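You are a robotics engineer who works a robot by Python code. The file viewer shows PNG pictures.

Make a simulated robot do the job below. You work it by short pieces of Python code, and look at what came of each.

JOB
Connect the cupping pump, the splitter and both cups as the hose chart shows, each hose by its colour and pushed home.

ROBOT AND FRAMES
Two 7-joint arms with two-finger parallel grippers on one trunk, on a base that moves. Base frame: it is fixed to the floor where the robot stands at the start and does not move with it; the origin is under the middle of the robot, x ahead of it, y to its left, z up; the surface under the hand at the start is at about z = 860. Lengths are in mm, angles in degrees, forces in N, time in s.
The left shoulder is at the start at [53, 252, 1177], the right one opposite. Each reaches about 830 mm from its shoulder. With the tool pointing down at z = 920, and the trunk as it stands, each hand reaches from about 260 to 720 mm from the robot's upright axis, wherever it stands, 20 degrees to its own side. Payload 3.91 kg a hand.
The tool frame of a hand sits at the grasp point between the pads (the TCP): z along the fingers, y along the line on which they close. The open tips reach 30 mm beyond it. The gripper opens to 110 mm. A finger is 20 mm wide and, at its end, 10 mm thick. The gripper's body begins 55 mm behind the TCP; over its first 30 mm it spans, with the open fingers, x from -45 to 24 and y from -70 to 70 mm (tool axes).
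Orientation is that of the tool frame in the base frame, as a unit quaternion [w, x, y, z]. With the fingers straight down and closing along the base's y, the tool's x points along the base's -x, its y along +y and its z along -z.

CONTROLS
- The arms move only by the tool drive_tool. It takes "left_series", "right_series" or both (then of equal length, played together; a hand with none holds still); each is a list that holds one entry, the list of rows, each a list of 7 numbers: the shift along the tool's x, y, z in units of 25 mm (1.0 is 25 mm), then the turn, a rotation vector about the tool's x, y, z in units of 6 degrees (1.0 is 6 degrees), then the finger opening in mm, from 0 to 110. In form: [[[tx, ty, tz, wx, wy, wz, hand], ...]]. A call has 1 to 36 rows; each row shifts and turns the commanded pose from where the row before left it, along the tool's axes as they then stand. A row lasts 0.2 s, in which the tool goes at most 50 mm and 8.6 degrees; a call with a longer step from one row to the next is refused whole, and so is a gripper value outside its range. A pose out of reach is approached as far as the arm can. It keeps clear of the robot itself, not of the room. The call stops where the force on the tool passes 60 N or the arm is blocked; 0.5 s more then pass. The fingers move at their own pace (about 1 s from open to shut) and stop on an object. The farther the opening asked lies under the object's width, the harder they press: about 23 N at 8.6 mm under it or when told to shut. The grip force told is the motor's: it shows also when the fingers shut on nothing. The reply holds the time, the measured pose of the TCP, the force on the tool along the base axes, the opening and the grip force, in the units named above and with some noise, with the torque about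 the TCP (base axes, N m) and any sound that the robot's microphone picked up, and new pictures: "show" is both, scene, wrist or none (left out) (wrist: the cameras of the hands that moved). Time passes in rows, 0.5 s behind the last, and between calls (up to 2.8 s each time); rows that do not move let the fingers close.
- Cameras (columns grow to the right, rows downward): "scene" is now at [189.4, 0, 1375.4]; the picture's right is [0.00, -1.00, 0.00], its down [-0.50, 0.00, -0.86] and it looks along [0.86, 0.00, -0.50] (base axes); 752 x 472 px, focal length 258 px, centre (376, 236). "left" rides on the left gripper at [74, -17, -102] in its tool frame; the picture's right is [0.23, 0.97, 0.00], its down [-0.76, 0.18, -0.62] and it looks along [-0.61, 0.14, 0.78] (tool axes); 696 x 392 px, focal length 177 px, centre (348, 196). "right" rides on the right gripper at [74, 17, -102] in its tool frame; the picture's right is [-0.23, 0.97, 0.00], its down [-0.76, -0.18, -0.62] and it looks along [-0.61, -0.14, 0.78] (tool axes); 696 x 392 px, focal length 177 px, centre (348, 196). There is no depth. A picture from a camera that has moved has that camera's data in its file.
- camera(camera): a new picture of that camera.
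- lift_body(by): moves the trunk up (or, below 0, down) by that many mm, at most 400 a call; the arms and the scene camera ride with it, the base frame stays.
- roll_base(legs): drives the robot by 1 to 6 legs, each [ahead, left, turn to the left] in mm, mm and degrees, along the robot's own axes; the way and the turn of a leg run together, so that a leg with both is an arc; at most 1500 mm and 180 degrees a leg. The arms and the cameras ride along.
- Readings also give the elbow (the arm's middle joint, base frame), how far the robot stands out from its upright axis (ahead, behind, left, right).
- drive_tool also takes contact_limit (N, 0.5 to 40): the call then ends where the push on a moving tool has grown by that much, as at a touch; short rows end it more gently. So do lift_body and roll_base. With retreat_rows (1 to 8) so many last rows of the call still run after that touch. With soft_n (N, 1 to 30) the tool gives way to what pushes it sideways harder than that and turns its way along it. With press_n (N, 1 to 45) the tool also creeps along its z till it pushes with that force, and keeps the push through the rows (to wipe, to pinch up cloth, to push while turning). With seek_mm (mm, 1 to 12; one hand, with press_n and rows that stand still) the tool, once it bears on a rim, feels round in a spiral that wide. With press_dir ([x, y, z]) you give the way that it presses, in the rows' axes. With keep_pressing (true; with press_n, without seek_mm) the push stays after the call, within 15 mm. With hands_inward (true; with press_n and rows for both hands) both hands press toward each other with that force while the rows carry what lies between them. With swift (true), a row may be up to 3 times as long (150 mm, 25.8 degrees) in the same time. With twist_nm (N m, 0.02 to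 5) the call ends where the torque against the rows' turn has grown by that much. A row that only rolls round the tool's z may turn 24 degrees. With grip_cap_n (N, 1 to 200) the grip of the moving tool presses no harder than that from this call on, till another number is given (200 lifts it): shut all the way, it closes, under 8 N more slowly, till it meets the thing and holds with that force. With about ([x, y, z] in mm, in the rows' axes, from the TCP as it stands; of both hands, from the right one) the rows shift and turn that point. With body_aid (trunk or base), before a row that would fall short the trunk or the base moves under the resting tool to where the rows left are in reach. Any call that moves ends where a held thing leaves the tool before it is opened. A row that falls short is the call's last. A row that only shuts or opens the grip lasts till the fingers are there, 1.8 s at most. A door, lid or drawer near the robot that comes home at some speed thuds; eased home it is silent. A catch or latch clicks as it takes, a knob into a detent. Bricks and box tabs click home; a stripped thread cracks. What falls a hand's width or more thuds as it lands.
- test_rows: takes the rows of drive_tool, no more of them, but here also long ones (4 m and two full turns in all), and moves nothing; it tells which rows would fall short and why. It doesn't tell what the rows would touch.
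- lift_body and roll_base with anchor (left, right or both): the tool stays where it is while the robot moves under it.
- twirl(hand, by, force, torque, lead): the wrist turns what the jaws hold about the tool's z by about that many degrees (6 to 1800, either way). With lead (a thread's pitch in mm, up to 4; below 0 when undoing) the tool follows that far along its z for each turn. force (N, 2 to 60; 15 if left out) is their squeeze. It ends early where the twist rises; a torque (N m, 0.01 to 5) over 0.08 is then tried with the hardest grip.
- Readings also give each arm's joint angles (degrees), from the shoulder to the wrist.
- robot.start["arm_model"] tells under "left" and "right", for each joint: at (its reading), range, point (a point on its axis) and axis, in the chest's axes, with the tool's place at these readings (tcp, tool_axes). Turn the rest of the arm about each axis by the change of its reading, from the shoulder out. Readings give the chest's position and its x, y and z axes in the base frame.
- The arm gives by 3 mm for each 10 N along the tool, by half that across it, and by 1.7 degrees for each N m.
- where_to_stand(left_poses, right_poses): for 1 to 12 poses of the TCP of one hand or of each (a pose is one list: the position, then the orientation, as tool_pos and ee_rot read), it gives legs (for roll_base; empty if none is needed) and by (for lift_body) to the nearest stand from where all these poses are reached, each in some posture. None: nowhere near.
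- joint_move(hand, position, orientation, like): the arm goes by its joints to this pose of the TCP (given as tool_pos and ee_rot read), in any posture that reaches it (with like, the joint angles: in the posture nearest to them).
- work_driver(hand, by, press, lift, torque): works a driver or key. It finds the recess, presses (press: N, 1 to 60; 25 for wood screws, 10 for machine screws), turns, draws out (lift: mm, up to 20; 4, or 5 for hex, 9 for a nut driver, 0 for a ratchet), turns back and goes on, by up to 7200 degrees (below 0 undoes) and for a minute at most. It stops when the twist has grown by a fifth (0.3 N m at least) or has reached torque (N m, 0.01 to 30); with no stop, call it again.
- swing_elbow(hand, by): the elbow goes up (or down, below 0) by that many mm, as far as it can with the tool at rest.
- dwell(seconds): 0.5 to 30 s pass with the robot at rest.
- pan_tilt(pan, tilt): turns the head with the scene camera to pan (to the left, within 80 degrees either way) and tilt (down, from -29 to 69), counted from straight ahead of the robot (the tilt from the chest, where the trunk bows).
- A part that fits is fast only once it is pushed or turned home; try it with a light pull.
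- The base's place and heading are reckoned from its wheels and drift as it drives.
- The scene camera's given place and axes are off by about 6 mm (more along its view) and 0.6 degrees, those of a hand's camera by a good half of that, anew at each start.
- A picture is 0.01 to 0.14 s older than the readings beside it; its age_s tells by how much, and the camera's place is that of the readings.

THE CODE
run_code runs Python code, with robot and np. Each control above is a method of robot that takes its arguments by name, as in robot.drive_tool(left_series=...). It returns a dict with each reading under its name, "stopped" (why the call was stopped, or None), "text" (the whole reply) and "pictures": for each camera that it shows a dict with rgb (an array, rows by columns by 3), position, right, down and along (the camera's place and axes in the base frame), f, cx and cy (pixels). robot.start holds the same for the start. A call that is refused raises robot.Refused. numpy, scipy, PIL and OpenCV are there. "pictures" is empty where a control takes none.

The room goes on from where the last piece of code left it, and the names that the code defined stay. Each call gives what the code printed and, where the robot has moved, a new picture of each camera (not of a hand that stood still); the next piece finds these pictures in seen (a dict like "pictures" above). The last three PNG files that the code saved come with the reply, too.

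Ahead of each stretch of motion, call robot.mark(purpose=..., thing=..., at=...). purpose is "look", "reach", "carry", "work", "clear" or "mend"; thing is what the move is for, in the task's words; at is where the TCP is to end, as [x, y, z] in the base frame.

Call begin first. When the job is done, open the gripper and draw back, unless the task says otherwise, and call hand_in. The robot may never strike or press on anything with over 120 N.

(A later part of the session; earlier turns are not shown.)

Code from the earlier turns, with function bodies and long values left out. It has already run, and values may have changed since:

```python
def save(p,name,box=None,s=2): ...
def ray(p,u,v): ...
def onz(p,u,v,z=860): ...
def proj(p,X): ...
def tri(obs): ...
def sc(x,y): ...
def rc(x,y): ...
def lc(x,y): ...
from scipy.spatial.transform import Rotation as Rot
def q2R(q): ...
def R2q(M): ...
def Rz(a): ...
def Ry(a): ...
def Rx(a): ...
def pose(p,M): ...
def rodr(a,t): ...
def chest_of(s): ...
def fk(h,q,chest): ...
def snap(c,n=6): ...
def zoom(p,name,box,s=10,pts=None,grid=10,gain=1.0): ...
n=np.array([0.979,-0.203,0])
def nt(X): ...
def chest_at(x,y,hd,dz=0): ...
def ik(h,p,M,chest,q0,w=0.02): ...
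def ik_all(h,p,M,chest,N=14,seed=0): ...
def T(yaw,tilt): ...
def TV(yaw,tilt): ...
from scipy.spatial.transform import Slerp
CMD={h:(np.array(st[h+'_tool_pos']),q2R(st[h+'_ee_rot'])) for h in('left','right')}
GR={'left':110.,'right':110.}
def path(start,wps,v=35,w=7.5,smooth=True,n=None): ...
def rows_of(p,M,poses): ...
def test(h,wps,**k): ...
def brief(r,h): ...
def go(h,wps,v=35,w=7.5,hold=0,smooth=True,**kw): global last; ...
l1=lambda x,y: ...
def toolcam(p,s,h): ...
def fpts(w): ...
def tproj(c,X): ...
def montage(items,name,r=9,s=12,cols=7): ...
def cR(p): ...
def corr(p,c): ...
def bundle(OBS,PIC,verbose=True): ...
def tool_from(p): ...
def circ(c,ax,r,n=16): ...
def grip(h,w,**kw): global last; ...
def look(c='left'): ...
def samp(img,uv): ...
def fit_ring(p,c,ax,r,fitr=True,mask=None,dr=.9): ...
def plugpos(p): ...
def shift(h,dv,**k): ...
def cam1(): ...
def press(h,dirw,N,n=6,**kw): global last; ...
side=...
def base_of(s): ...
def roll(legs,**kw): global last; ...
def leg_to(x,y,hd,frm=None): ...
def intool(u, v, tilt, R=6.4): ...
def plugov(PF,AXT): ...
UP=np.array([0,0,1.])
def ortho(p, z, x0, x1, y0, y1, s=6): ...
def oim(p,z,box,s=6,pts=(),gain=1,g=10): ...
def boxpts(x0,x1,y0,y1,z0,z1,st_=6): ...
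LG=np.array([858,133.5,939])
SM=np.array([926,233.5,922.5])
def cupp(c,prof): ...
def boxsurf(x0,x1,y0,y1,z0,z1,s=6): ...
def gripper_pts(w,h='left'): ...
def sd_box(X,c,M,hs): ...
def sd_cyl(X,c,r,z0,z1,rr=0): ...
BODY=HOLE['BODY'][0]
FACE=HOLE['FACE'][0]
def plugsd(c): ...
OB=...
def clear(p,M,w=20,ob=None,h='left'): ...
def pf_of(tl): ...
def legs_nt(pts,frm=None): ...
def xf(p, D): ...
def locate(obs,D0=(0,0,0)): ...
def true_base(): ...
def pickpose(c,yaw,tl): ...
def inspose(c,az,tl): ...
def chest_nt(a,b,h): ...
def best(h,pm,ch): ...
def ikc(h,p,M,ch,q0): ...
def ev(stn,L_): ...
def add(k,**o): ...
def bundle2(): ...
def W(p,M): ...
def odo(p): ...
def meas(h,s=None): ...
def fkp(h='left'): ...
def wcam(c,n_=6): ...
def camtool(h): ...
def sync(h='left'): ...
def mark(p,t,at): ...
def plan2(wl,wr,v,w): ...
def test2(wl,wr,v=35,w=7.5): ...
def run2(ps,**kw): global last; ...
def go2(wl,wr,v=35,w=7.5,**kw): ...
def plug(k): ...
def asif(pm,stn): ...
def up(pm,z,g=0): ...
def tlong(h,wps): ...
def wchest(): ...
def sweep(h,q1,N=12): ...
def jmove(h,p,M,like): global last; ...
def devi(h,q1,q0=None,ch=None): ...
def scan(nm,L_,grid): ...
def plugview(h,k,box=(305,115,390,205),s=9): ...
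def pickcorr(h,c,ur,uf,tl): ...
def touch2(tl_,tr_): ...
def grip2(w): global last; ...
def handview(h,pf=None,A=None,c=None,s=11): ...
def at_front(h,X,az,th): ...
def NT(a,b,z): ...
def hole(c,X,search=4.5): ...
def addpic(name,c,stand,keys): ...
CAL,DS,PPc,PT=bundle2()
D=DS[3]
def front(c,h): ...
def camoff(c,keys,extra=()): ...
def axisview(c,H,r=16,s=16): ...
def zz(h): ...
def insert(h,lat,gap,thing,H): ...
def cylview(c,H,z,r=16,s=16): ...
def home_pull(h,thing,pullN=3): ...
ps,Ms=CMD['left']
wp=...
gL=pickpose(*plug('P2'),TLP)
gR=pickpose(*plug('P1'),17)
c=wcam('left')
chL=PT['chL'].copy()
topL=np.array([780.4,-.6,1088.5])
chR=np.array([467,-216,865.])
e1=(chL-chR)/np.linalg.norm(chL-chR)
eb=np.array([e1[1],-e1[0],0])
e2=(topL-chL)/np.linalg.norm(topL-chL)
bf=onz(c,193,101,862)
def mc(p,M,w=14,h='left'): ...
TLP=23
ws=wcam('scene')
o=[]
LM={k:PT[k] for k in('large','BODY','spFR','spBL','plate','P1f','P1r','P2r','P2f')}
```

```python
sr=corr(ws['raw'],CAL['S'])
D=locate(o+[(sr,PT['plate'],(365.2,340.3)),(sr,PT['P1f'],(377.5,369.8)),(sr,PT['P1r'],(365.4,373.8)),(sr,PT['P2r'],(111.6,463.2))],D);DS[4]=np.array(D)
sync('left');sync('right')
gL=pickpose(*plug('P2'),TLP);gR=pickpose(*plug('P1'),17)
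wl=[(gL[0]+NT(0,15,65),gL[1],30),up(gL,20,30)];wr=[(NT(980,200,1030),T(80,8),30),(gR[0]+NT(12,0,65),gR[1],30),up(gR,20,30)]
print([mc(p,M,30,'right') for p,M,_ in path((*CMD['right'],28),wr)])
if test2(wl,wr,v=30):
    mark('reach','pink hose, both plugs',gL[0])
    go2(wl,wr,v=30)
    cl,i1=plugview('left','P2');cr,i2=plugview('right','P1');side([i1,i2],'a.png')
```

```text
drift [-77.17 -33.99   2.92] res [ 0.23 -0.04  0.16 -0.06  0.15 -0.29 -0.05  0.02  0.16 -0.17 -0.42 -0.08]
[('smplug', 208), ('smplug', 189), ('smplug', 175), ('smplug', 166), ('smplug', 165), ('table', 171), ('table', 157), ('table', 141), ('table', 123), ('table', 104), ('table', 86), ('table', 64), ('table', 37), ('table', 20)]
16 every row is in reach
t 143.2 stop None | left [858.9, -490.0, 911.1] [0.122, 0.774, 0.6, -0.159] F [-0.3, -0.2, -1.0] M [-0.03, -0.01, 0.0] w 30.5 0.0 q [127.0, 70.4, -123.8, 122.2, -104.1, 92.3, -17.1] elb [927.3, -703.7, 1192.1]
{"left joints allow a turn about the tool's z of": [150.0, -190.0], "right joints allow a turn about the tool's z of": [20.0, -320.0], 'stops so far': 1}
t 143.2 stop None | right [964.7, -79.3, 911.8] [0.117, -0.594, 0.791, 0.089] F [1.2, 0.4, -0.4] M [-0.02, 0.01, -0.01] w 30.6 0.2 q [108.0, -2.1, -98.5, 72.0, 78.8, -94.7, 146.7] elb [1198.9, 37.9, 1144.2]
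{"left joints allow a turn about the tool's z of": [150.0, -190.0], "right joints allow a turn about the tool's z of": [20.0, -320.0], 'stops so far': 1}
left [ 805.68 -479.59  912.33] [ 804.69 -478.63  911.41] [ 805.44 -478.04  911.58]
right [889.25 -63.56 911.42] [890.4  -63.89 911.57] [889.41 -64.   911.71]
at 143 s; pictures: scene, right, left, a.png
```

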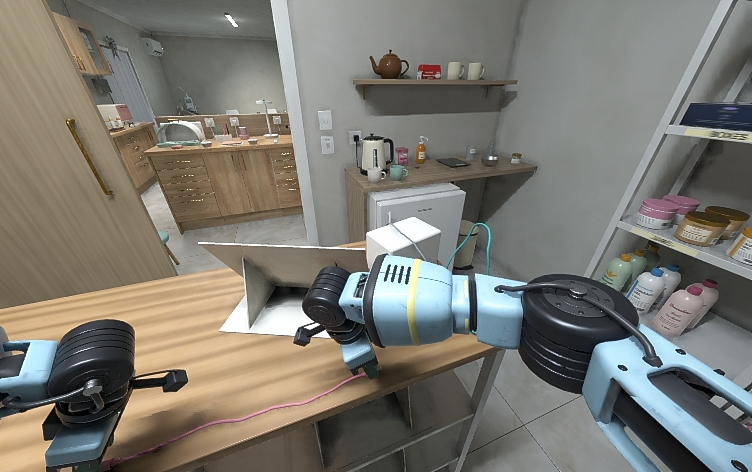

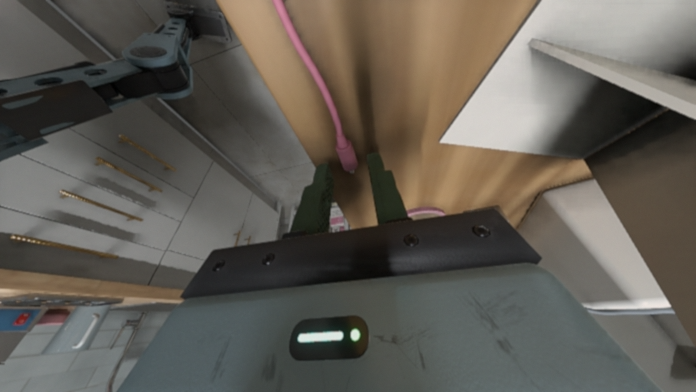

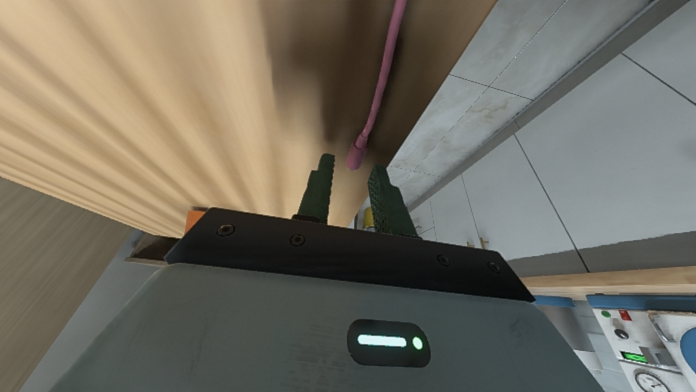

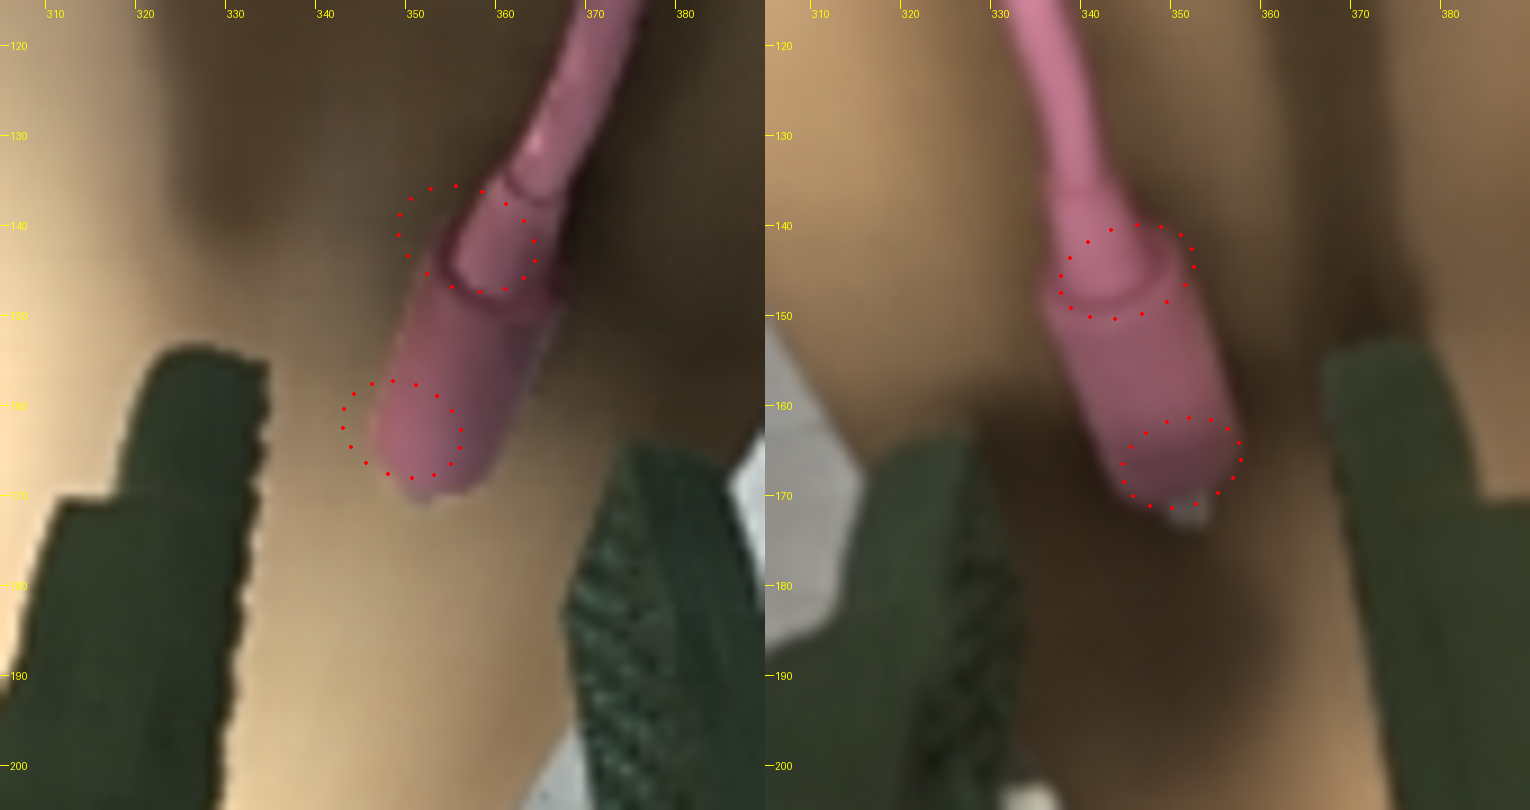

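```python
tl_=pickcorr('left',cl,(360.3,144.8),(353,164.6),TLP);tr_=pickcorr('right',cr,(343.3,144.7),(350.5,166.6),17)
touch2(tl_,tr_)
ims=[handview('left',*pf_of(TLP),s=6),handview('right',*pf_of(17),s=6)]
if all(fkp(h)[2]<893.5 for h in('left','right')):
    grip2(0);sync('left');sync('right')
G0={h:wcam(h) for h in('left','right')}
TILT={h:np.degrees(np.arccos(-CMD[h][1][2,2])) for h in G0};YAW={h:np.degrees(np.arctan2(-CMD[h][1][0,1],CMD[h][1][1,1])) for h in G0};PFH={h:pf_of(TILT[h]) for h in TILT};print(TILT,YAW)
side(ims+[handview(h,*PFH[h],c=G0[h],s=6) for h in G0],'a.png')
fl,fr=[CMD[h][0]+CMD[h][1]@PFH[h][0] for h in('left','right')];print(nt(fl),nt(fr))
wl=[at_front('left',fl+NT(2,3,35),YAW['left'],3),at_front('left',fl+NT(18,28,82),YAW['left'],30),at_front('left',NT(915,-205,990),-100,60),at_front('left',NT(905,0,1015),-92,88),at_front('left',NT(865,190,1010),-70,90),at_front('left',NT(775,298,972),-59,90)]
wr=[at_front('right',fr+NT(4,0,35),YAW['right'],3),at_front('right',fr+NT(35,-3,85),72,30),at_front('right',NT(965,160,990),55,60),at_front('right',NT(990,240,1015),35,90),at_front('right',NT(985,300,1015),20,90),at_front('right',NT(945,305,1005),12,90)]
from scipy.spatial import cKDTree
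def check2(ps):
    for (pl,Ml,gl),(pr,Mr,gr) in list(zip(ps['left'],ps['right']))[::2]+[(ps['left'][-1],ps['right'][-1])]:
        dd=cKDTree(pl+gripper_pts(14)@Ml.T).query(pr+gripper_pts(14,'right')@Mr.T)[0].min()
        print(mc(pl,Ml,max(gl,14)),mc(pr,Mr,max(gr,14),'right'),'hands',round(dd),'span',round(np.linalg.norm(pl+Ml@PFH['left'][0]-pr-Mr@PFH['right'][0])))
check2(plan2(wl,wr,26,6));test2(wl,wr,26,6)
```

```text
left yaw -101.04588009162552 len 26.235004483485604 dv [  2.81  -0.65 -20.08]
right yaw 77.85093637549623 len 26.921778920454873 dv [  1.44  -0.82 -20.01]
t 145.6 stop stopped in row 9 (left hand): the force on the tool changed by as much as was asked; the commanded pose now lies on the row's line, as far along as the tool got | left [861.5, -490.6, 892.4] [0.122, 0.774, 0.6, -0.158] F [-0.3, 0.0, -0.2] M [0.0, -0.05, -0.04] w 30.6 0.3 q [124.2, 69.7, -124.5, 121.8, -106.2, 90.0, -15.8] elb [925.2, -700.4, 1190.0]
{"left joints allow a turn about the tool's z of": [150.0, -190.0], "right joints allow a turn about the tool's z of": [40.0, -320.0], 'stops so far': 1, 'stopped in row 9 (left hand)': "the force on the tool changed by as much as was asked; the commanded pose now lies on the row's line, as far along as the tool got"}
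t 145.6 stop stopped in row 9 (left hand): the force on the tool changed by as much as was asked; the commanded pose now lies on the row's line, as far along as the tool got | right [966.5, -81.5, 891.4] [0.116, -0.594, 0.791, 0.089] F [-0.8, -0.5, -0.3] M [0.0, -0.01, 0.0] w 30.6 0.1 q [106.0, -2.5, -99.3, 71.3, 77.2, -93.4, 146.9] elb [1200.9, 39.2, 1132.1]
{"left joints allow a turn about the tool's z of": [150.0, -190.0], "right joints allow a turn about the tool's z of": [40.0, -320.0], 'stops so far': 1, 'stopped in row 9 (left hand)': "the force on the tool changed by as much as was asked; the commanded pose now lies on the row's line, as far along as the tool got"}
t 146.6 stop stopped in row 2 (right hand): the force on the tool changed by as much as was asked; the commanded pose now lies on the row's line, as far along as the tool got | right [966.3, -81.3, 890.9] [0.116, -0.594, 0.791, 0.089] F [-0.2, 0.7, -0.7] M [0.0, -0.01, 0.03] w 30.6 0.0 q [105.9, -2.5, -99.3, 71.2, 77.1, -93.4, 146.9] elb [1202.6, 33.9, 1129.9]
{"right joints allow a turn about the tool's z of": [40.0, -320.0], 'stops so far': 1, 'stopped in row 2 (right hand)': "the force on the tool changed by as much as was asked; the commanded pose now lies on the row's line, as far along as the tool got"}
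[(array([ 808.63, -478.98,  891.49]), array([ 808.25, -478.68,  891.5 ])), (array([891.63, -65.62, 891.33]), array([890.86, -64.83, 891.7 ]))]
t 147.1 stop None | left [861.4, -490.6, 892.4] [0.122, 0.775, 0.6, -0.158] F [0.5, -0.7, -0.3] M [0.0, -0.03, -0.02] w 12.6 22.1 q [124.2, 69.7, -124.5, 121.8, -106.2, 89.9, -15.8] elb [925.2, -700.4, 1190.0]
{'left_mean force': [-0.32, -0.25, -0.17], 'right_mean force': [0.24, 0.21, -0.02], "left joints allow a turn about the tool's z of": [150.0, -190.0], "right joints allow a turn about the tool's z of": [40.0, -320.0], 'stops so far': 1}
t 147.1 stop None | right [966.3, -81.4, 891.0] [0.116, -0.594, 0.791, 0.089] F [0.5, -0.2, -0.5] M [-0.04, 0.03, 0.01] w 12.7 23.3 q [105.9, -2.5, -99.3, 71.2, 77.1, -93.4, 146.9] elb [1198.1, 36.8, 1132.2]
{'left_mean force': [-0.32, -0.25, -0.17], 'right_mean force': [0.24, 0.21, -0.02], "left joints allow a turn about the tool's z of": [150.0, -190.0], "right joints allow a turn about the tool's z of": [40.0, -320.0], 'stops so far': 1}
{'left': np.float64(23.023915802089608), 'right': np.float64(16.81546123669191)} {'left': np.float64(-101.59558683700725), 'right': np.float64(76.75125778194901)}
[ 889. -331.  867.] [886. 139. 866.]
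('table', 14) ('table', 9) hands 147 span 469
('table', 50) ('table', 38) hands 168 span 462
('table', 75) ('table', 57) hands 206 span 451
('table', 96) ('table', 74) hands 237 span 431
('table', 112) ('table', 89) hands 251 span 394
('table', 129) ('table', 100) hands 270 span 359
('table', 139) ('table', 110) hands 273 span 316
('table', 145) ('table', 120) hands 230 span 269
('table', 152) ('table', 131) hands 189 span 224
('table', 158) ('table', 140) hands 156 span 188
('brace', 141) ('table', 147) hands 133 span 163
('brace', 113) ('table', 155) hands 116 span 146
('chart', 103) ('smplug', 156) hands 107 span 137
('chart', 94) ('smplug', 155) hands 90 span 140
('chart', 64) ('smplug', 153) hands 93 span 164
('large', 49) ('smplug', 135) hands 83 span 176
('large', 39) ('smplug', 115) hands 60 span 173
('large', 39) ('smplug', 115) hands 60 span 173
33 every row is in reach
at 147 s; pictures: scene, right, left, a.png
```

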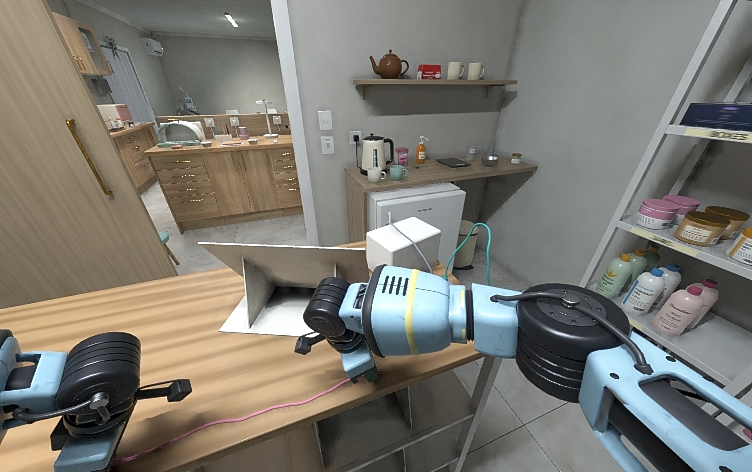

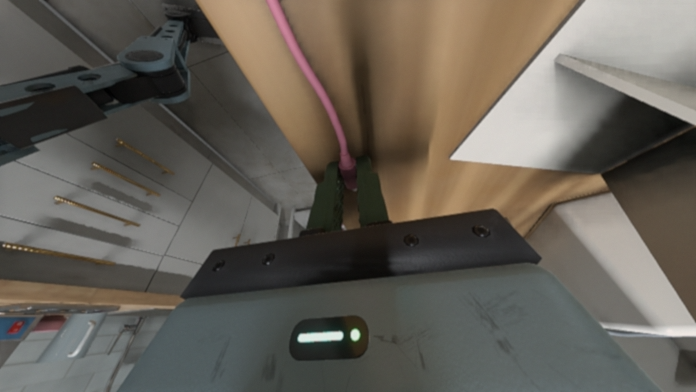

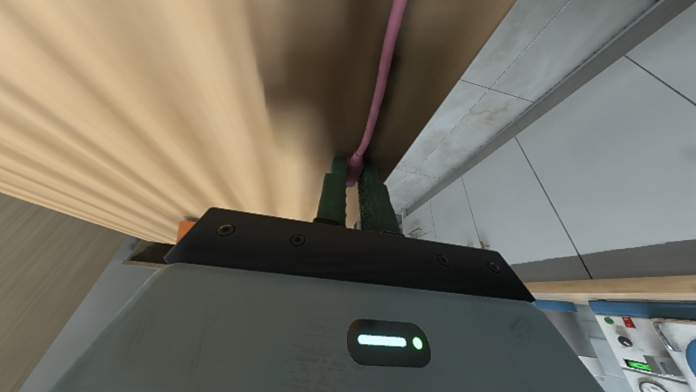

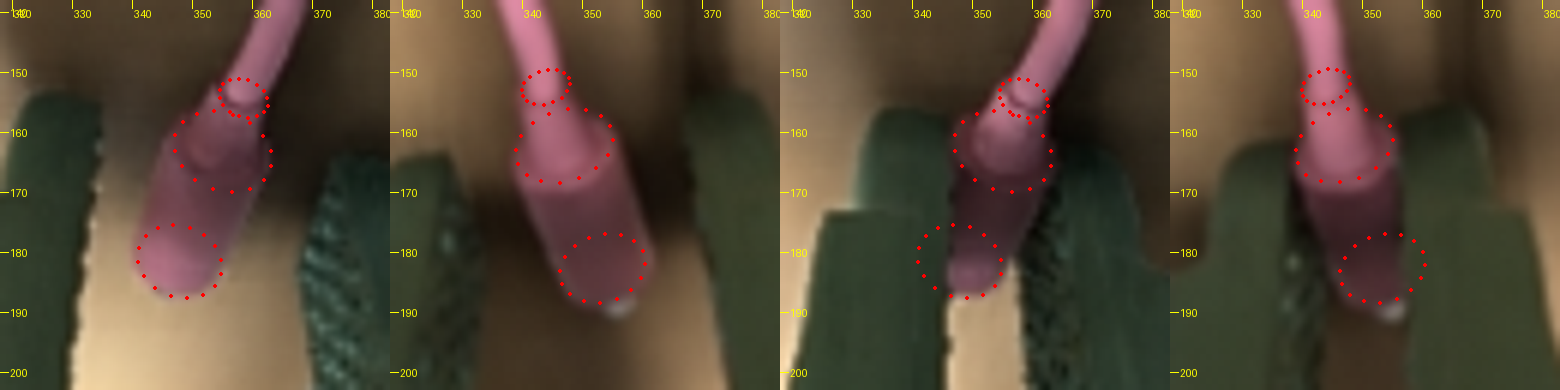

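```python
def plan_sync(wl,wr,cnt):
    tk=np.r_[0,np.cumsum(cnt)].astype(float);N=int(tk[-1]);wt=np.ones(N);wt[0]=wt[-1]=.5;ts=np.cumsum(wt)/wt.sum()*N;out={}
    for h,w_ in(('left',wl),('right',wr)):
        K=[(*CMD[h],GR[h])]+w_;sl=Slerp(tk,Rot.from_matrix([k[1] for k in K]));Pp=np.array([k[0] for k in K]);o=[]
        for t in ts:
            t=min(t,N);r=min(1.5,t,N-t);x=np.clip(t+np.linspace(-r,r,7),0,N)
            o.append((np.array([np.interp(x,tk,Pp[:,i]).mean() for i in range(3)]),sl(x).mean().as_matrix(),float(np.interp(t,tk,[k[2] for k in K]))))
        out[h]=o
    return out
def tps(ps):
    r=robot.test_rows(**{h+'_series':[rows_of(*CMD[h],c)] for h,c in ps.items()});print(r['text']);return 'every row' in r['text']
ps=plan_sync(wl,wr,[3,6,7,8,6,6]);check2(ps)
if tps(ps):
    mark('carry','pink hose to splitter BODY and large cup',inspose(BODY,-79,23)[0])
    run2(ps)
    c1=wcam('left');cr1=wcam('right')
    side([handview('left',*PFH['left'],c=c1),handview('right',*PFH['right'],c=cr1)],'a.png')
```

```text
('table', 7) ('table', 6) hands 147 span 470
('table', 31) ('table', 30) hands 156 span 467
('table', 52) ('table', 52) hands 182 span 461
('table', 72) ('table', 72) hands 221 span 451
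('table', 90) ('table', 89) hands 254 span 439
('table', 103) ('table', 103) hands 282 span 421
('table', 115) ('table', 115) hands 310 span 400
('table', 128) ('table', 128) hands 336 span 379
('table', 137) ('table', 140) hands 313 span 353
('table', 143) ('table', 148) hands 286 span 322
('table', 150) ('table', 156) hands 260 span 293
('table', 156) ('smplug', 156) hands 235 span 265
('brace', 146) ('smplug', 155) hands 204 span 232
('brace', 109) ('smplug', 153) hands 169 span 198
('chart', 98) ('smplug', 152) hands 144 span 171
('chart', 77) ('smplug', 139) hands 111 span 158
('chart', 54) ('smplug', 128) hands 85 span 158
('large', 41) ('smplug', 118) hands 65 span 169
('large', 39) ('smplug', 115) hands 60 span 173
every row is in reach
t 154.8 stop None | left [915.3, 99.9, 997.0] [-0.472, 0.429, 0.715, 0.285] F [0.0, -0.1, -0.6] M [0.03, 0.01, 0.01] w 12.6 23.2 q [107.8, 6.8, -101.8, 79.8, -163.0, 45.0, 85.7] elb [931.8, -348.1, 1138.3]
{"left joints allow a turn about the tool's z of": [310.0, -100.0], "right joints allow a turn about the tool's z of": [30.0, -360.0], 'stops so far': 1}
t 154.8 stop None | right [1095.4, 89.4, 1027.6] [-0.593, -0.062, 0.802, -0.048] F [0.5, 0.3, -0.5] M [0.02, -0.02, -0.02] w 12.7 22.9 q [35.6, 38.2, -9.5, 128.3, 59.2, -52.2, 172.4] elb [1538.0, 102.2, 923.8]
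{"left joints allow a turn about the tool's z of": [310.0, -100.0], "right joints allow a turn about the tool's z of": [30.0, -360.0], 'stops so far': 1}
at 155 s; pictures: scene, right, left, a.png
```

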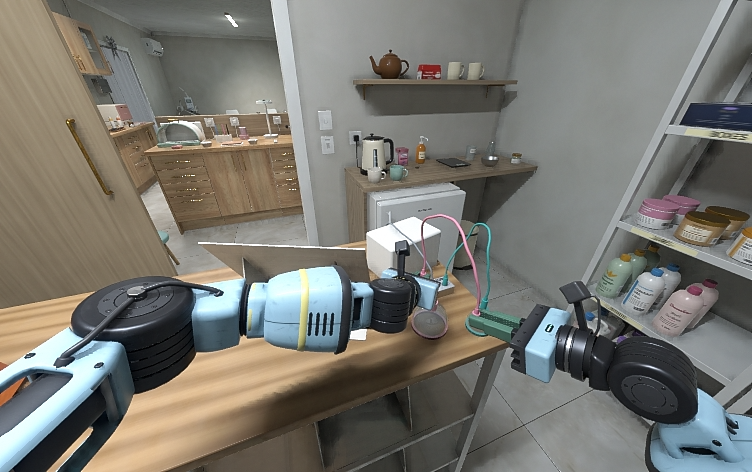

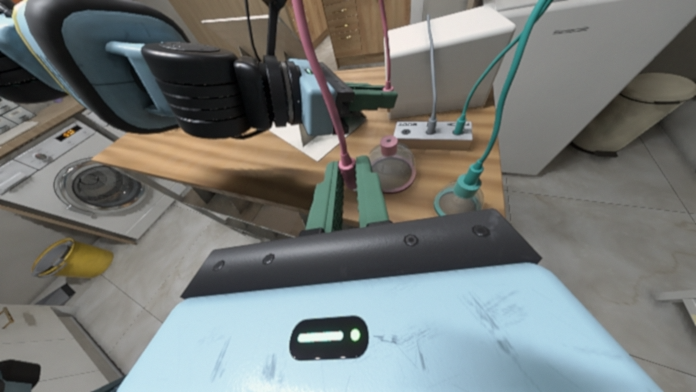

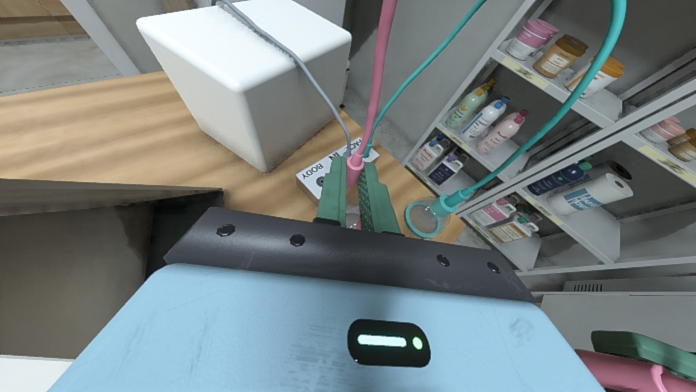

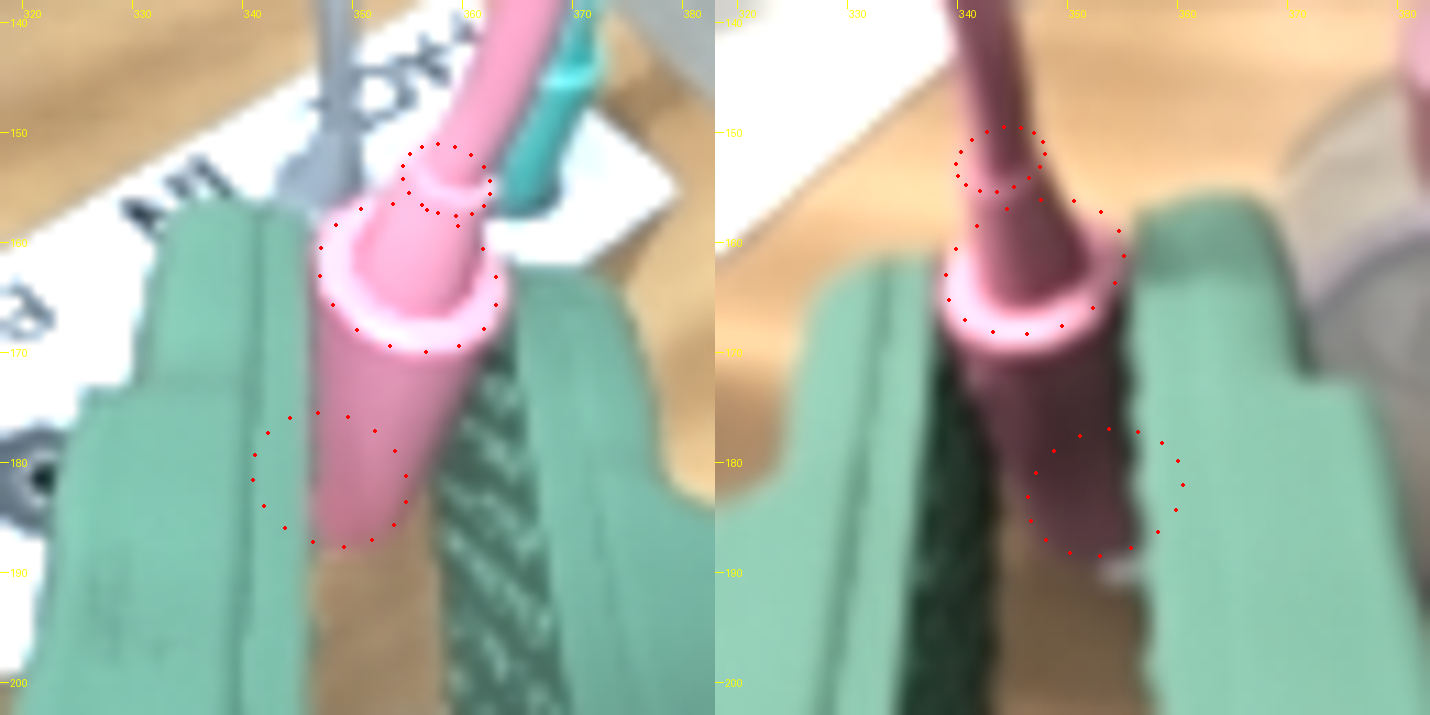

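```python
off=camoff(c1,[],[(PT['BODY'],(321.9,181.3)),(PT['spBL'],(379.9,155.3))]);print(camoff(cr1,['large','BODY']))
CMD['left']=(c1['tool'][0]+off,CMD['left'][1])
Mz=T(-69,-67)
wl=[at_front('left',BODY+NT(14,-5,55),-63,90),at_front('left',BODY-Mz[:,1]*7+UP*24,-69,90)]
fin=[at_front('left',BODY+UP*13,-77,90),at_front('left',BODY+UP*9,-79,90),at_front('left',BODY,-79,90)]
print([mc(p,M) for p,M,_ in path((*CMD['left'],0),wl+fin,v=8,w=2)])
if 'every row' in test('left',wl+fin+[at_front('left',BODY-UP*7,-79,90)],v=8,w=2)['text']:
    mark('carry','pink hose to splitter BODY',inspose(BODY,-79,23)[0])
    go('left',wl,v=5,w=2,contact_limit=4)
    c1=wcam('left');hf,q=hole(c1,BODY);print(hf-BODY,q,front(c1,'left')-BODY,c1['tool'][1]@PFH['left'][1])
    side([zoom(c1,None,(290,130,390,230),7,[proj(c1,hf)]+[proj(c1,PT[k]) for k in('spFR','spBL','spBR')]),zoom(wcam('right'),None,(250,60,450,200),4.2)],'a.png')
```

```text
off [-1.86  1.92 -0.2 ] res [ 0.19  0.13 -0.24 -0.19]
no BODY 0.7845214009284973
off [-2.21  0.19  0.29] res [-0.   -0.05]
[-2.21  0.19  0.29]
[('large', 37), ('large', 36), ('large', 35), ('large', 32), ('large', 31), ('large', 30), ('large', 28), ('chart', 26), ('large', 23), ('large', 20), ('chart', 17), ('chart', 15), ('chart', 14), ('chart', 13), ('chart', 12), ('chart', 12), ('chart', 11), ('large', 10)]
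19 every row is in reach
t 159.3 stop None | left [860.9, 126.9, 936.6] [-0.446, 0.488, 0.677, 0.324] F [0.3, -0.5, 0.3] M [-0.01, -0.01, -0.02] w 12.6 23.6 q [101.1, 2.3, -102.2, 55.1, -158.7, 17.3, 72.4] elb [951.5, -329.7, 1099.7]
{"left joints allow a turn about the tool's z of": [260.0, -190.0], 'stops so far': 1}
[ 1.67 -0.33  0.  ] 0.7704740762710571 [-6.13 -2.73 23.06] [ 0.01 -0.   -1.  ]
at 159 s; pictures: scene, left, a.png
```

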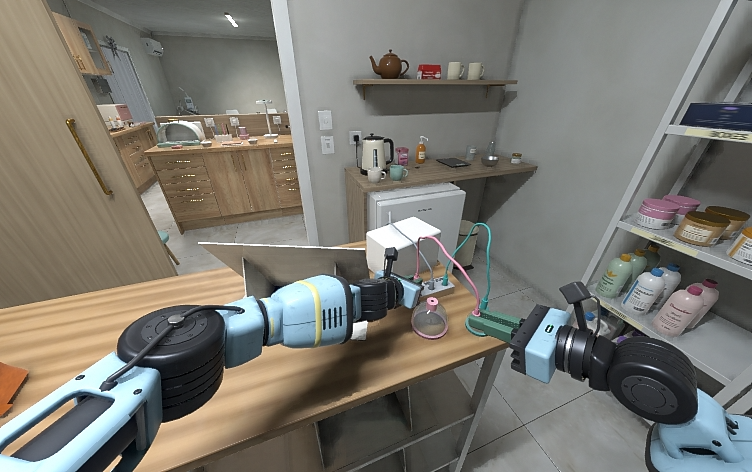

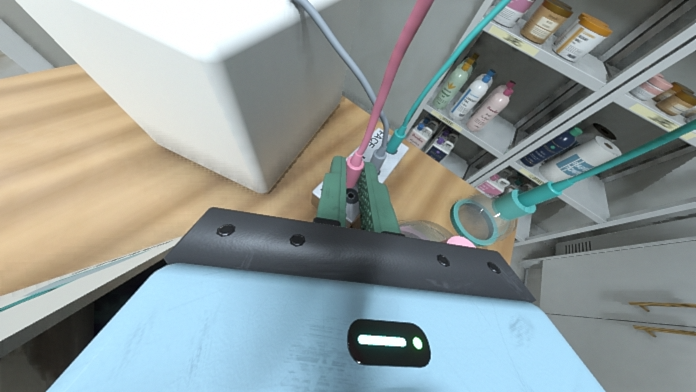

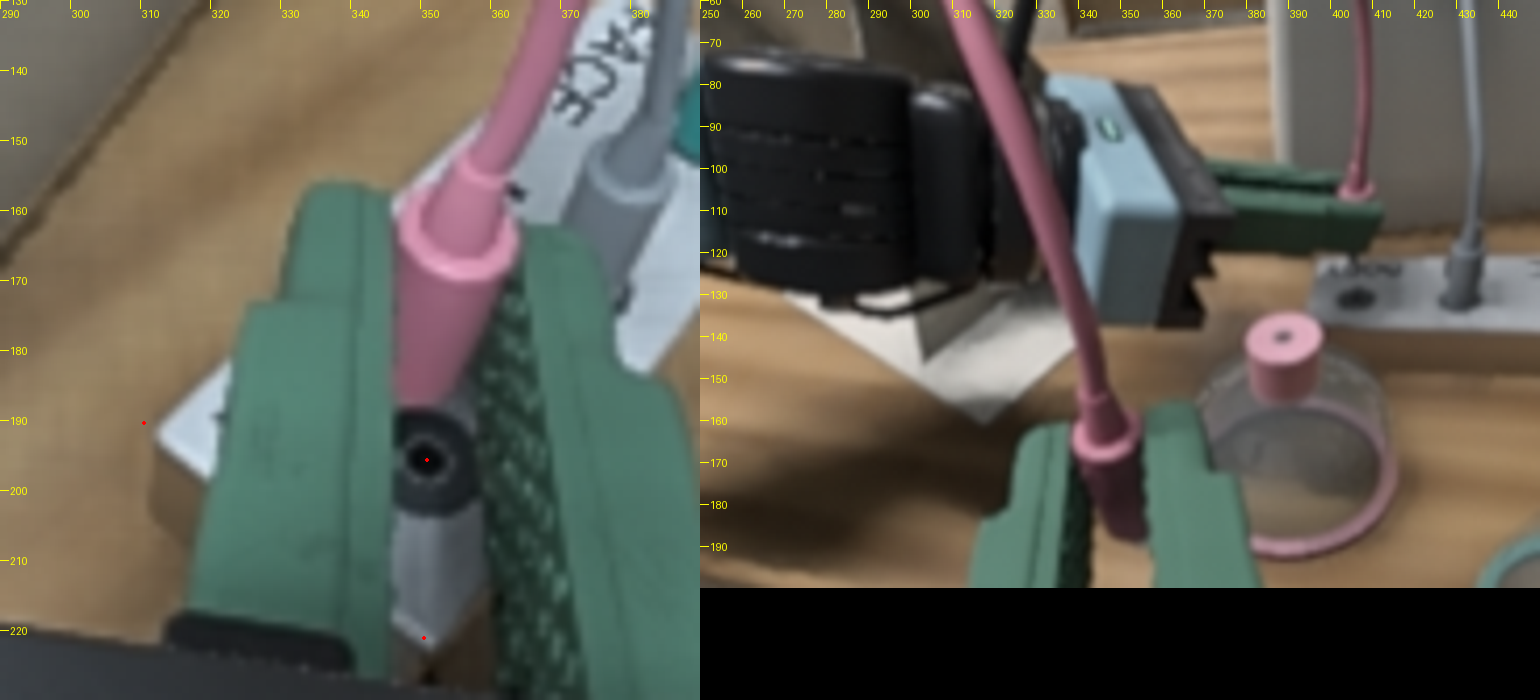

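```python
dz=(zz('left')*3+CMD['left'][0][2])/4-c1['tool'][0][2];hf2=onz(c1,350.8,195.4,BODY[2]-dz);off=BODY-hf2;print(off)
CMD['left']=(c1['tool'][0]+off,CMD['left'][1])
r=go('left',[at_front('left',BODY+UP*15,-76,90),at_front('left',BODY+UP*11,-78.5,90)],v=4,w=2,contact_limit=4)
c2=wcam('left');cr2=wcam('right');print(front(c2,'left')-BODY)
Hr=BODY+hole(cr2,LG)[0]-LG
side([zoom(c2,None,(300,130,410,230),7,[proj(c2,PT[k]) for k in('spFR','spBL','spBR')]+[proj(c2,X) for X in circ(np.r_[front(c2,'left')[:2],887],UP,8.8)],gain=1.4),zoom(cr2,None,(335,95,435,195),7,[proj(cr2,X) for X in circ(Hr,UP,8.8)+circ(Hr+UP*37,UP,6.4)],gain=1.4)],'a.png')
```

```text
[-1.34 -0.15  0.33]
t 160.8 stop None | left [864.6, 130.0, 925.6] [-0.419, 0.541, 0.635, 0.358] F [-1.1, -0.1, -0.1] M [0.01, -0.01, -0.01] w 12.6 23.0 q [103.4, 0.9, -110.9, 49.4, -147.1, 2.5, 64.9] elb [955.5, -327.1, 1112.6]
{"left joints allow a turn about the tool's z of": [250.0, -210.0], 'stops so far': 1}
[ 2.02  0.97 11.82]
at 161 s; pictures: scene, left, a.png
```

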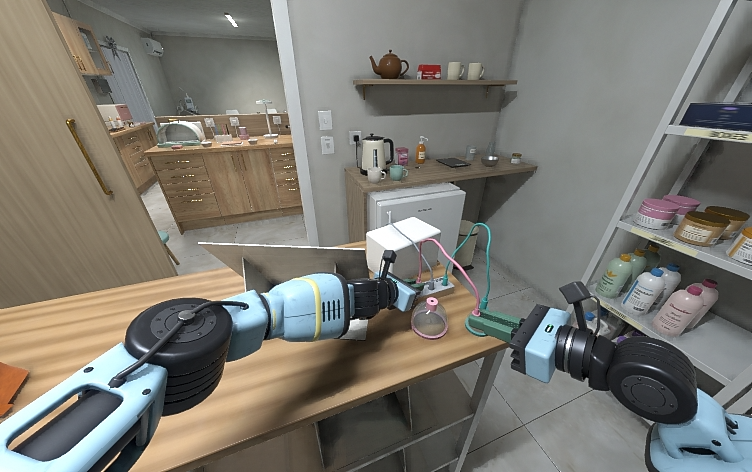

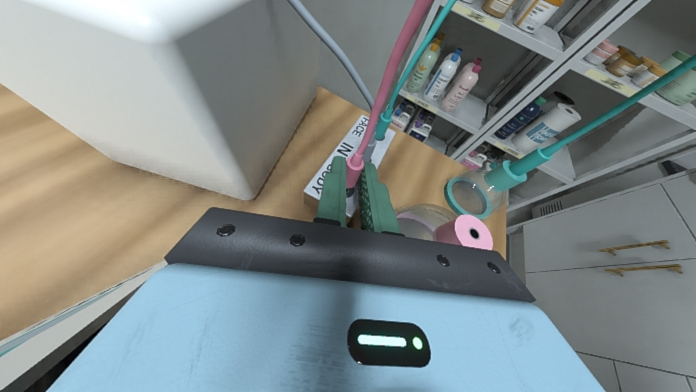

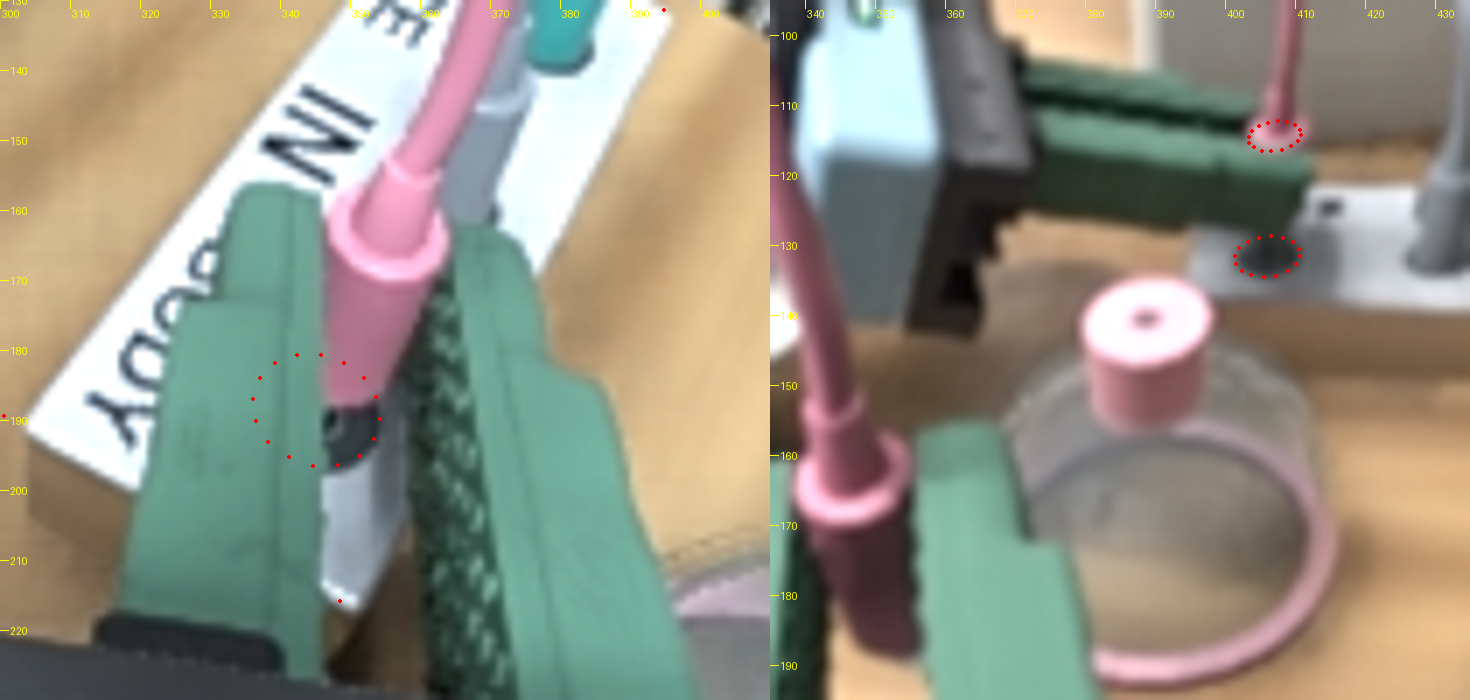

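```python
p0,M0=CMD['left'];lat=np.array([.3,-1.0,0]);z0=zz('left')
mark('work','push pink hose into splitter BODY',p0-UP*11)
r=go('left',[(p0+lat-UP*1.5,M0,0),(p0+lat-UP*9,M0,0)],v=2.2,contact_limit=5);togo=11.5-(z0-zz('left'));print('to go',togo)
if togo<7: home_pull('left','light pull on pink hose at BODY',2.5)
c2=wcam('left');cr2=wcam('right')
side([zoom(c2,None,(300,130,410,230),7,gain=1.4),zoom(cr2,None,(335,95,435,195),7,[proj(cr2,X) for X in circ(Hr,UP,8.8)+circ(Hr+UP*26,UP,6.4)],gain=1.4)],'a.png')
```

```text
t 162.9 stop stopped in row 6 (left hand): the force on the tool changed by as much as was asked; the commanded pose now lies on the row's line, as far along as the tool got | left [864.3, 127.4, 918.4] [-0.42, 0.54, 0.634, 0.361] F [-0.9, -0.9, 0.2] M [0.0, 0.01, -0.01] w 12.6 22.8 q [101.7, 1.0, -109.2, 48.6, -148.0, 2.2, 63.5] elb [953.6, -325.7, 1103.0]
{"left joints allow a turn about the tool's z of": [250.0, -210.0], 'stops so far': 1, 'stopped in row 6 (left hand)': "the force on the tool changed by as much as was asked; the commanded pose now lies on the row's line, as far along as the tool got"}
to go 4.215893716141068
t 164.4 stop None | left [863.2, 128.2, 911.6] [-0.424, 0.542, 0.628, 0.363] F [0.9, -3.0, 13.4] M [0.25, 0.0, -0.02] w 12.6 22.9 q [100.5, 0.3, -109.0, 46.5, -148.1, 0.4, 62.3] elb [962.8, -325.0, 1094.8]
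{'left_mean force': [0.81, -1.39, 8.75], 'right_mean force': [0.13, 0.23, -0.1], "left joints allow a turn about the tool's z of": [250.0, -210.0], 'heard': 'snap', 'stops so far': 1}
sank 6.228459866493608
t 165.7 stop None | left [863.1, 128.6, 912.0] [-0.419, 0.544, 0.631, 0.36] F [0.3, 1.2, -1.1] M [0.03, -0.02, -0.02] w 12.6 22.7 q [101.7, 0.4, -110.6, 47.4, -146.7, 1.0, 62.9] elb [959.5, -322.9, 1101.0]
{'left_mean force': [0.56, 0.53, -0.25], 'right_mean force': [-0.25, -0.53, -0.1], "left joints allow a turn about the tool's z of": [250.0, -210.0], 'stops so far': 1}
rose 0.38592380304055496
at 166 s; pictures: scene, left, a.png
```

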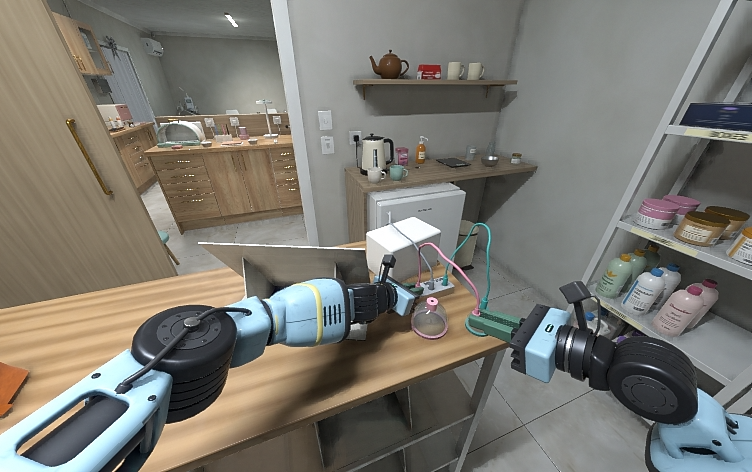

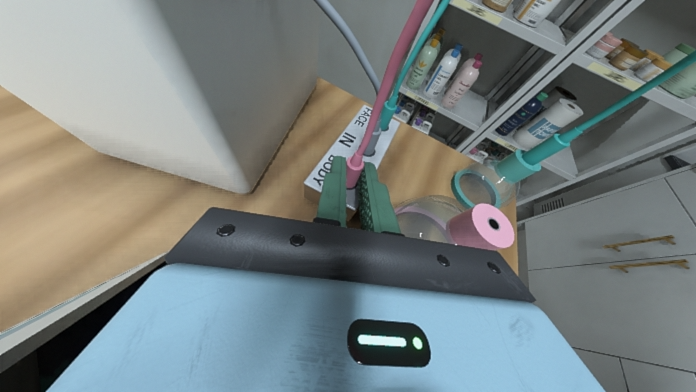

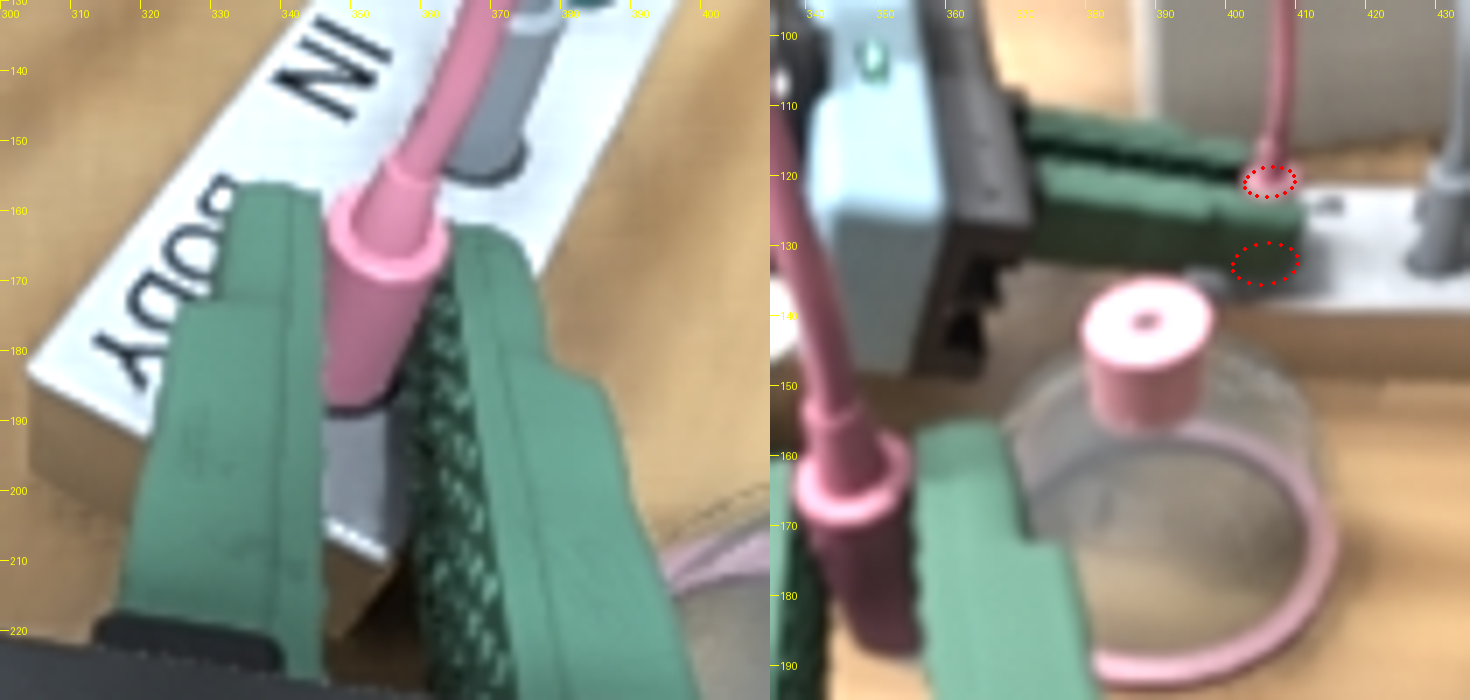

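```python
z0=zz('left');shift('left',UP*1.6,hold=2);print(zz('left')-z0)
OB['bodyplug']=plugsd(BODY)
def outpose(back,z,az,side_=0,g=26):
    p,M,_=at_front('left',BODY+Rz(az)@np.array([back,side_,z]),az,90);return p,M,g
for cand in([outpose(8,12,-75),outpose(20,35,-68),outpose(35,70,-62,10)],[outpose(10,14,-74),outpose(22,40,-66),outpose(30,75,-60,20)]):
    wl=cand+[(*at_front('left',NT(860,190,1000),-75,85)[:2],26),(*at_front('left',NT(910,60,1020),-90,75)[:2],26)]
    print([mc(p,M,26) for p,M,_ in path(outpose(0,0,-78.5),wl,v=14,w=3)])
Mz=T(10,-73)
wr=[at_front('right',LG+NT(40,0,50),11,90),at_front('right',LG+Mz[:,1]*7+UP*23,10,90)]
print([mc(p,M,26,'right') for p,M,_ in wr],{k:v for k,v in clear(*inspose(LG,10,17),26,h='right').items() if v<60})
test('right',wr+[at_front('right',LG+UP*10,10,90),at_front('right',LG-UP*7,10,90)],v=15)
```

```text
t 166.4 stop None | left [863.2, 128.6, 912.0] [-0.418, 0.546, 0.632, 0.358] F [-1.1, 1.9, -4.0] M [-0.03, 0.02, 0.0] w 12.6 23.1 q [101.7, 0.5, -110.4, 47.7, -146.8, 1.4, 62.7] elb [959.5, -322.9, 1101.0]
{'left_mean force': [-1.44, 1.49, -2.93], 'right_mean force': [-0.29, -0.15, 0.13], "left joints allow a turn about the tool's z of": [250.0, -210.0], 'stops so far': 1}
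-0.20065799456756395
[('bodyplug', 6), ('bodyplug', 8), ('bodyplug', 11), ('bodyplug', 13), ('bodyplug', 18), ('large', 25), ('chart', 30), ('chart', 31), ('chart', 31), ('chart', 33), ('chart', 36), ('chart', 40), ('chart', 45), ('chart', 50), ('chart', 56), ('chart', 63), ('chart', 72), ('chart', 80), ('chart', 88), ('chart', 93), ('brace', 96), ('brace', 98), ('brace', 101), ('brace', 104), ('brace', 109), ('brace', 118), ('brace', 128), ('brace', 137), ('brace', 142)]
[('bodyplug', 6), ('bodyplug', 8), ('bodyplug', 11), ('bodyplug', 13), ('bodyplug', 16), ('bodyplug', 20), ('bodyplug', 26), ('large', 34), ('large', 34), ('large', 35), ('large', 38), ('chart', 41), ('chart', 43), ('chart', 47), ('chart', 51), ('chart', 56), ('chart', 63), ('chart', 71), ('chart', 80), ('chart', 87), ('chart', 93), ('brace', 96), ('brace', 98), ('brace', 101), ('brace', 104), ('brace', 108), ('brace', 118), ('brace', 128), ('brace', 137), ('brace', 142)]
[('smplug', 44), ('smplug', 15)] {'large': 5, 'small': 40, 'smplug': 22}
13 every row is in reach
at 166 s; pictures: scene
```

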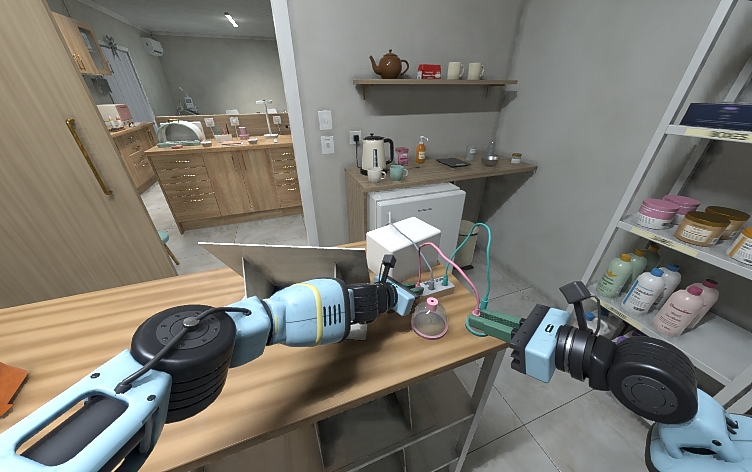

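```python
endL=(*at_front('left',NT(875,130,1010),-85,82)[:2],26)
mark('clear','pink hose at splitter BODY',endL[0])
grip('left',26);CMD['left']=(outpose(0,1.5,-78.5)[0],meas('left')[1])
wl=[outpose(10,14,-74),outpose(22,40,-66),outpose(32,75,-61,18),endL]
if 'every row' in test('left',wl,v=16,w=3.5)['text']:
    r=go('left',wl,v=16,w=3.5)
    for AZ in(4,7,10):
        Mz=T(AZ,-73);wr=[at_front('right',LG+NT(45,0,50),AZ+2,90),at_front('right',LG+Mz[:,1]*7+UP*23,AZ,90)]
        okk='every row' in test('right',wr+[at_front('right',LG+UP*10,AZ,90),at_front('right',LG-UP*7,AZ,90)],v=15)['text']
        if okk: break
    if okk and not r['stopped']:
        print(AZ);mark('carry','pink hose to large cup',inspose(LG,AZ,17)[0])
        go('right',wr,v=18)
        c1=wcam('right');hf,q=hole(c1,LG);print(hf-LG,q,front(c1,'right')-LG,c1['tool'][1]@PFH['right'][1])
        side([zoom(c1,None,(310,150,390,230),9,[proj(c1,hf)]),handview('right',*PFH['right'],c=c1)],'a.png')
```

```text
t 167.0 stop None | left [865.4, 128.0, 914.4] [-0.419, 0.545, 0.631, 0.359] F [0.0, -0.2, 0.0] M [-0.01, -0.01, 0.0] w 26.6 0.0 q [101.9, 0.4, -110.7, 47.6, -146.6, 1.3, 62.9] elb [953.5, -325.3, 1103.9]
{'left_mean force': [-0.88, 0.31, -1.17], 'right_mean force': [0.07, -0.11, -0.2], "left joints allow a turn about the tool's z of": [250.0, -210.0], 'stops so far': 1}
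21 every row is in reach
t 171.7 stop None | left [961.1, -86.4, 1038.3] [-0.355, 0.602, 0.627, 0.343] F [0.2, -0.5, -0.7] M [-0.03, 0.02, -0.02] w 26.6 0.1 q [106.2, 42.4, -89.6, 120.1, -131.6, 37.8, 42.6] elb [876.3, -545.4, 1142.9]
{"left joints allow a turn about the tool's z of": [260.0, -190.0], 'stops so far': 1}
13 every row is in reach
4
t 173.8 stop None | right [967.7, 126.3, 983.6] [-0.593, -0.007, 0.805, -0.007] F [0.7, 0.5, -0.4] M [-0.01, 0.03, -0.01] w 12.6 23.2 q [46.1, 6.3, -5.0, 103.1, 41.2, -59.3, 153.8] elb [1385.0, 5.0, 888.3]
{"right joints allow a turn about the tool's z of": [30.0, -360.0], 'stops so far': 1}
[-0.5  0.   0. ] 0.938011646270752 [-0.97  6.25 22.08] [ 0.01 -0.   -1.  ]
at 174 s; pictures: scene, right, left, a.png
```

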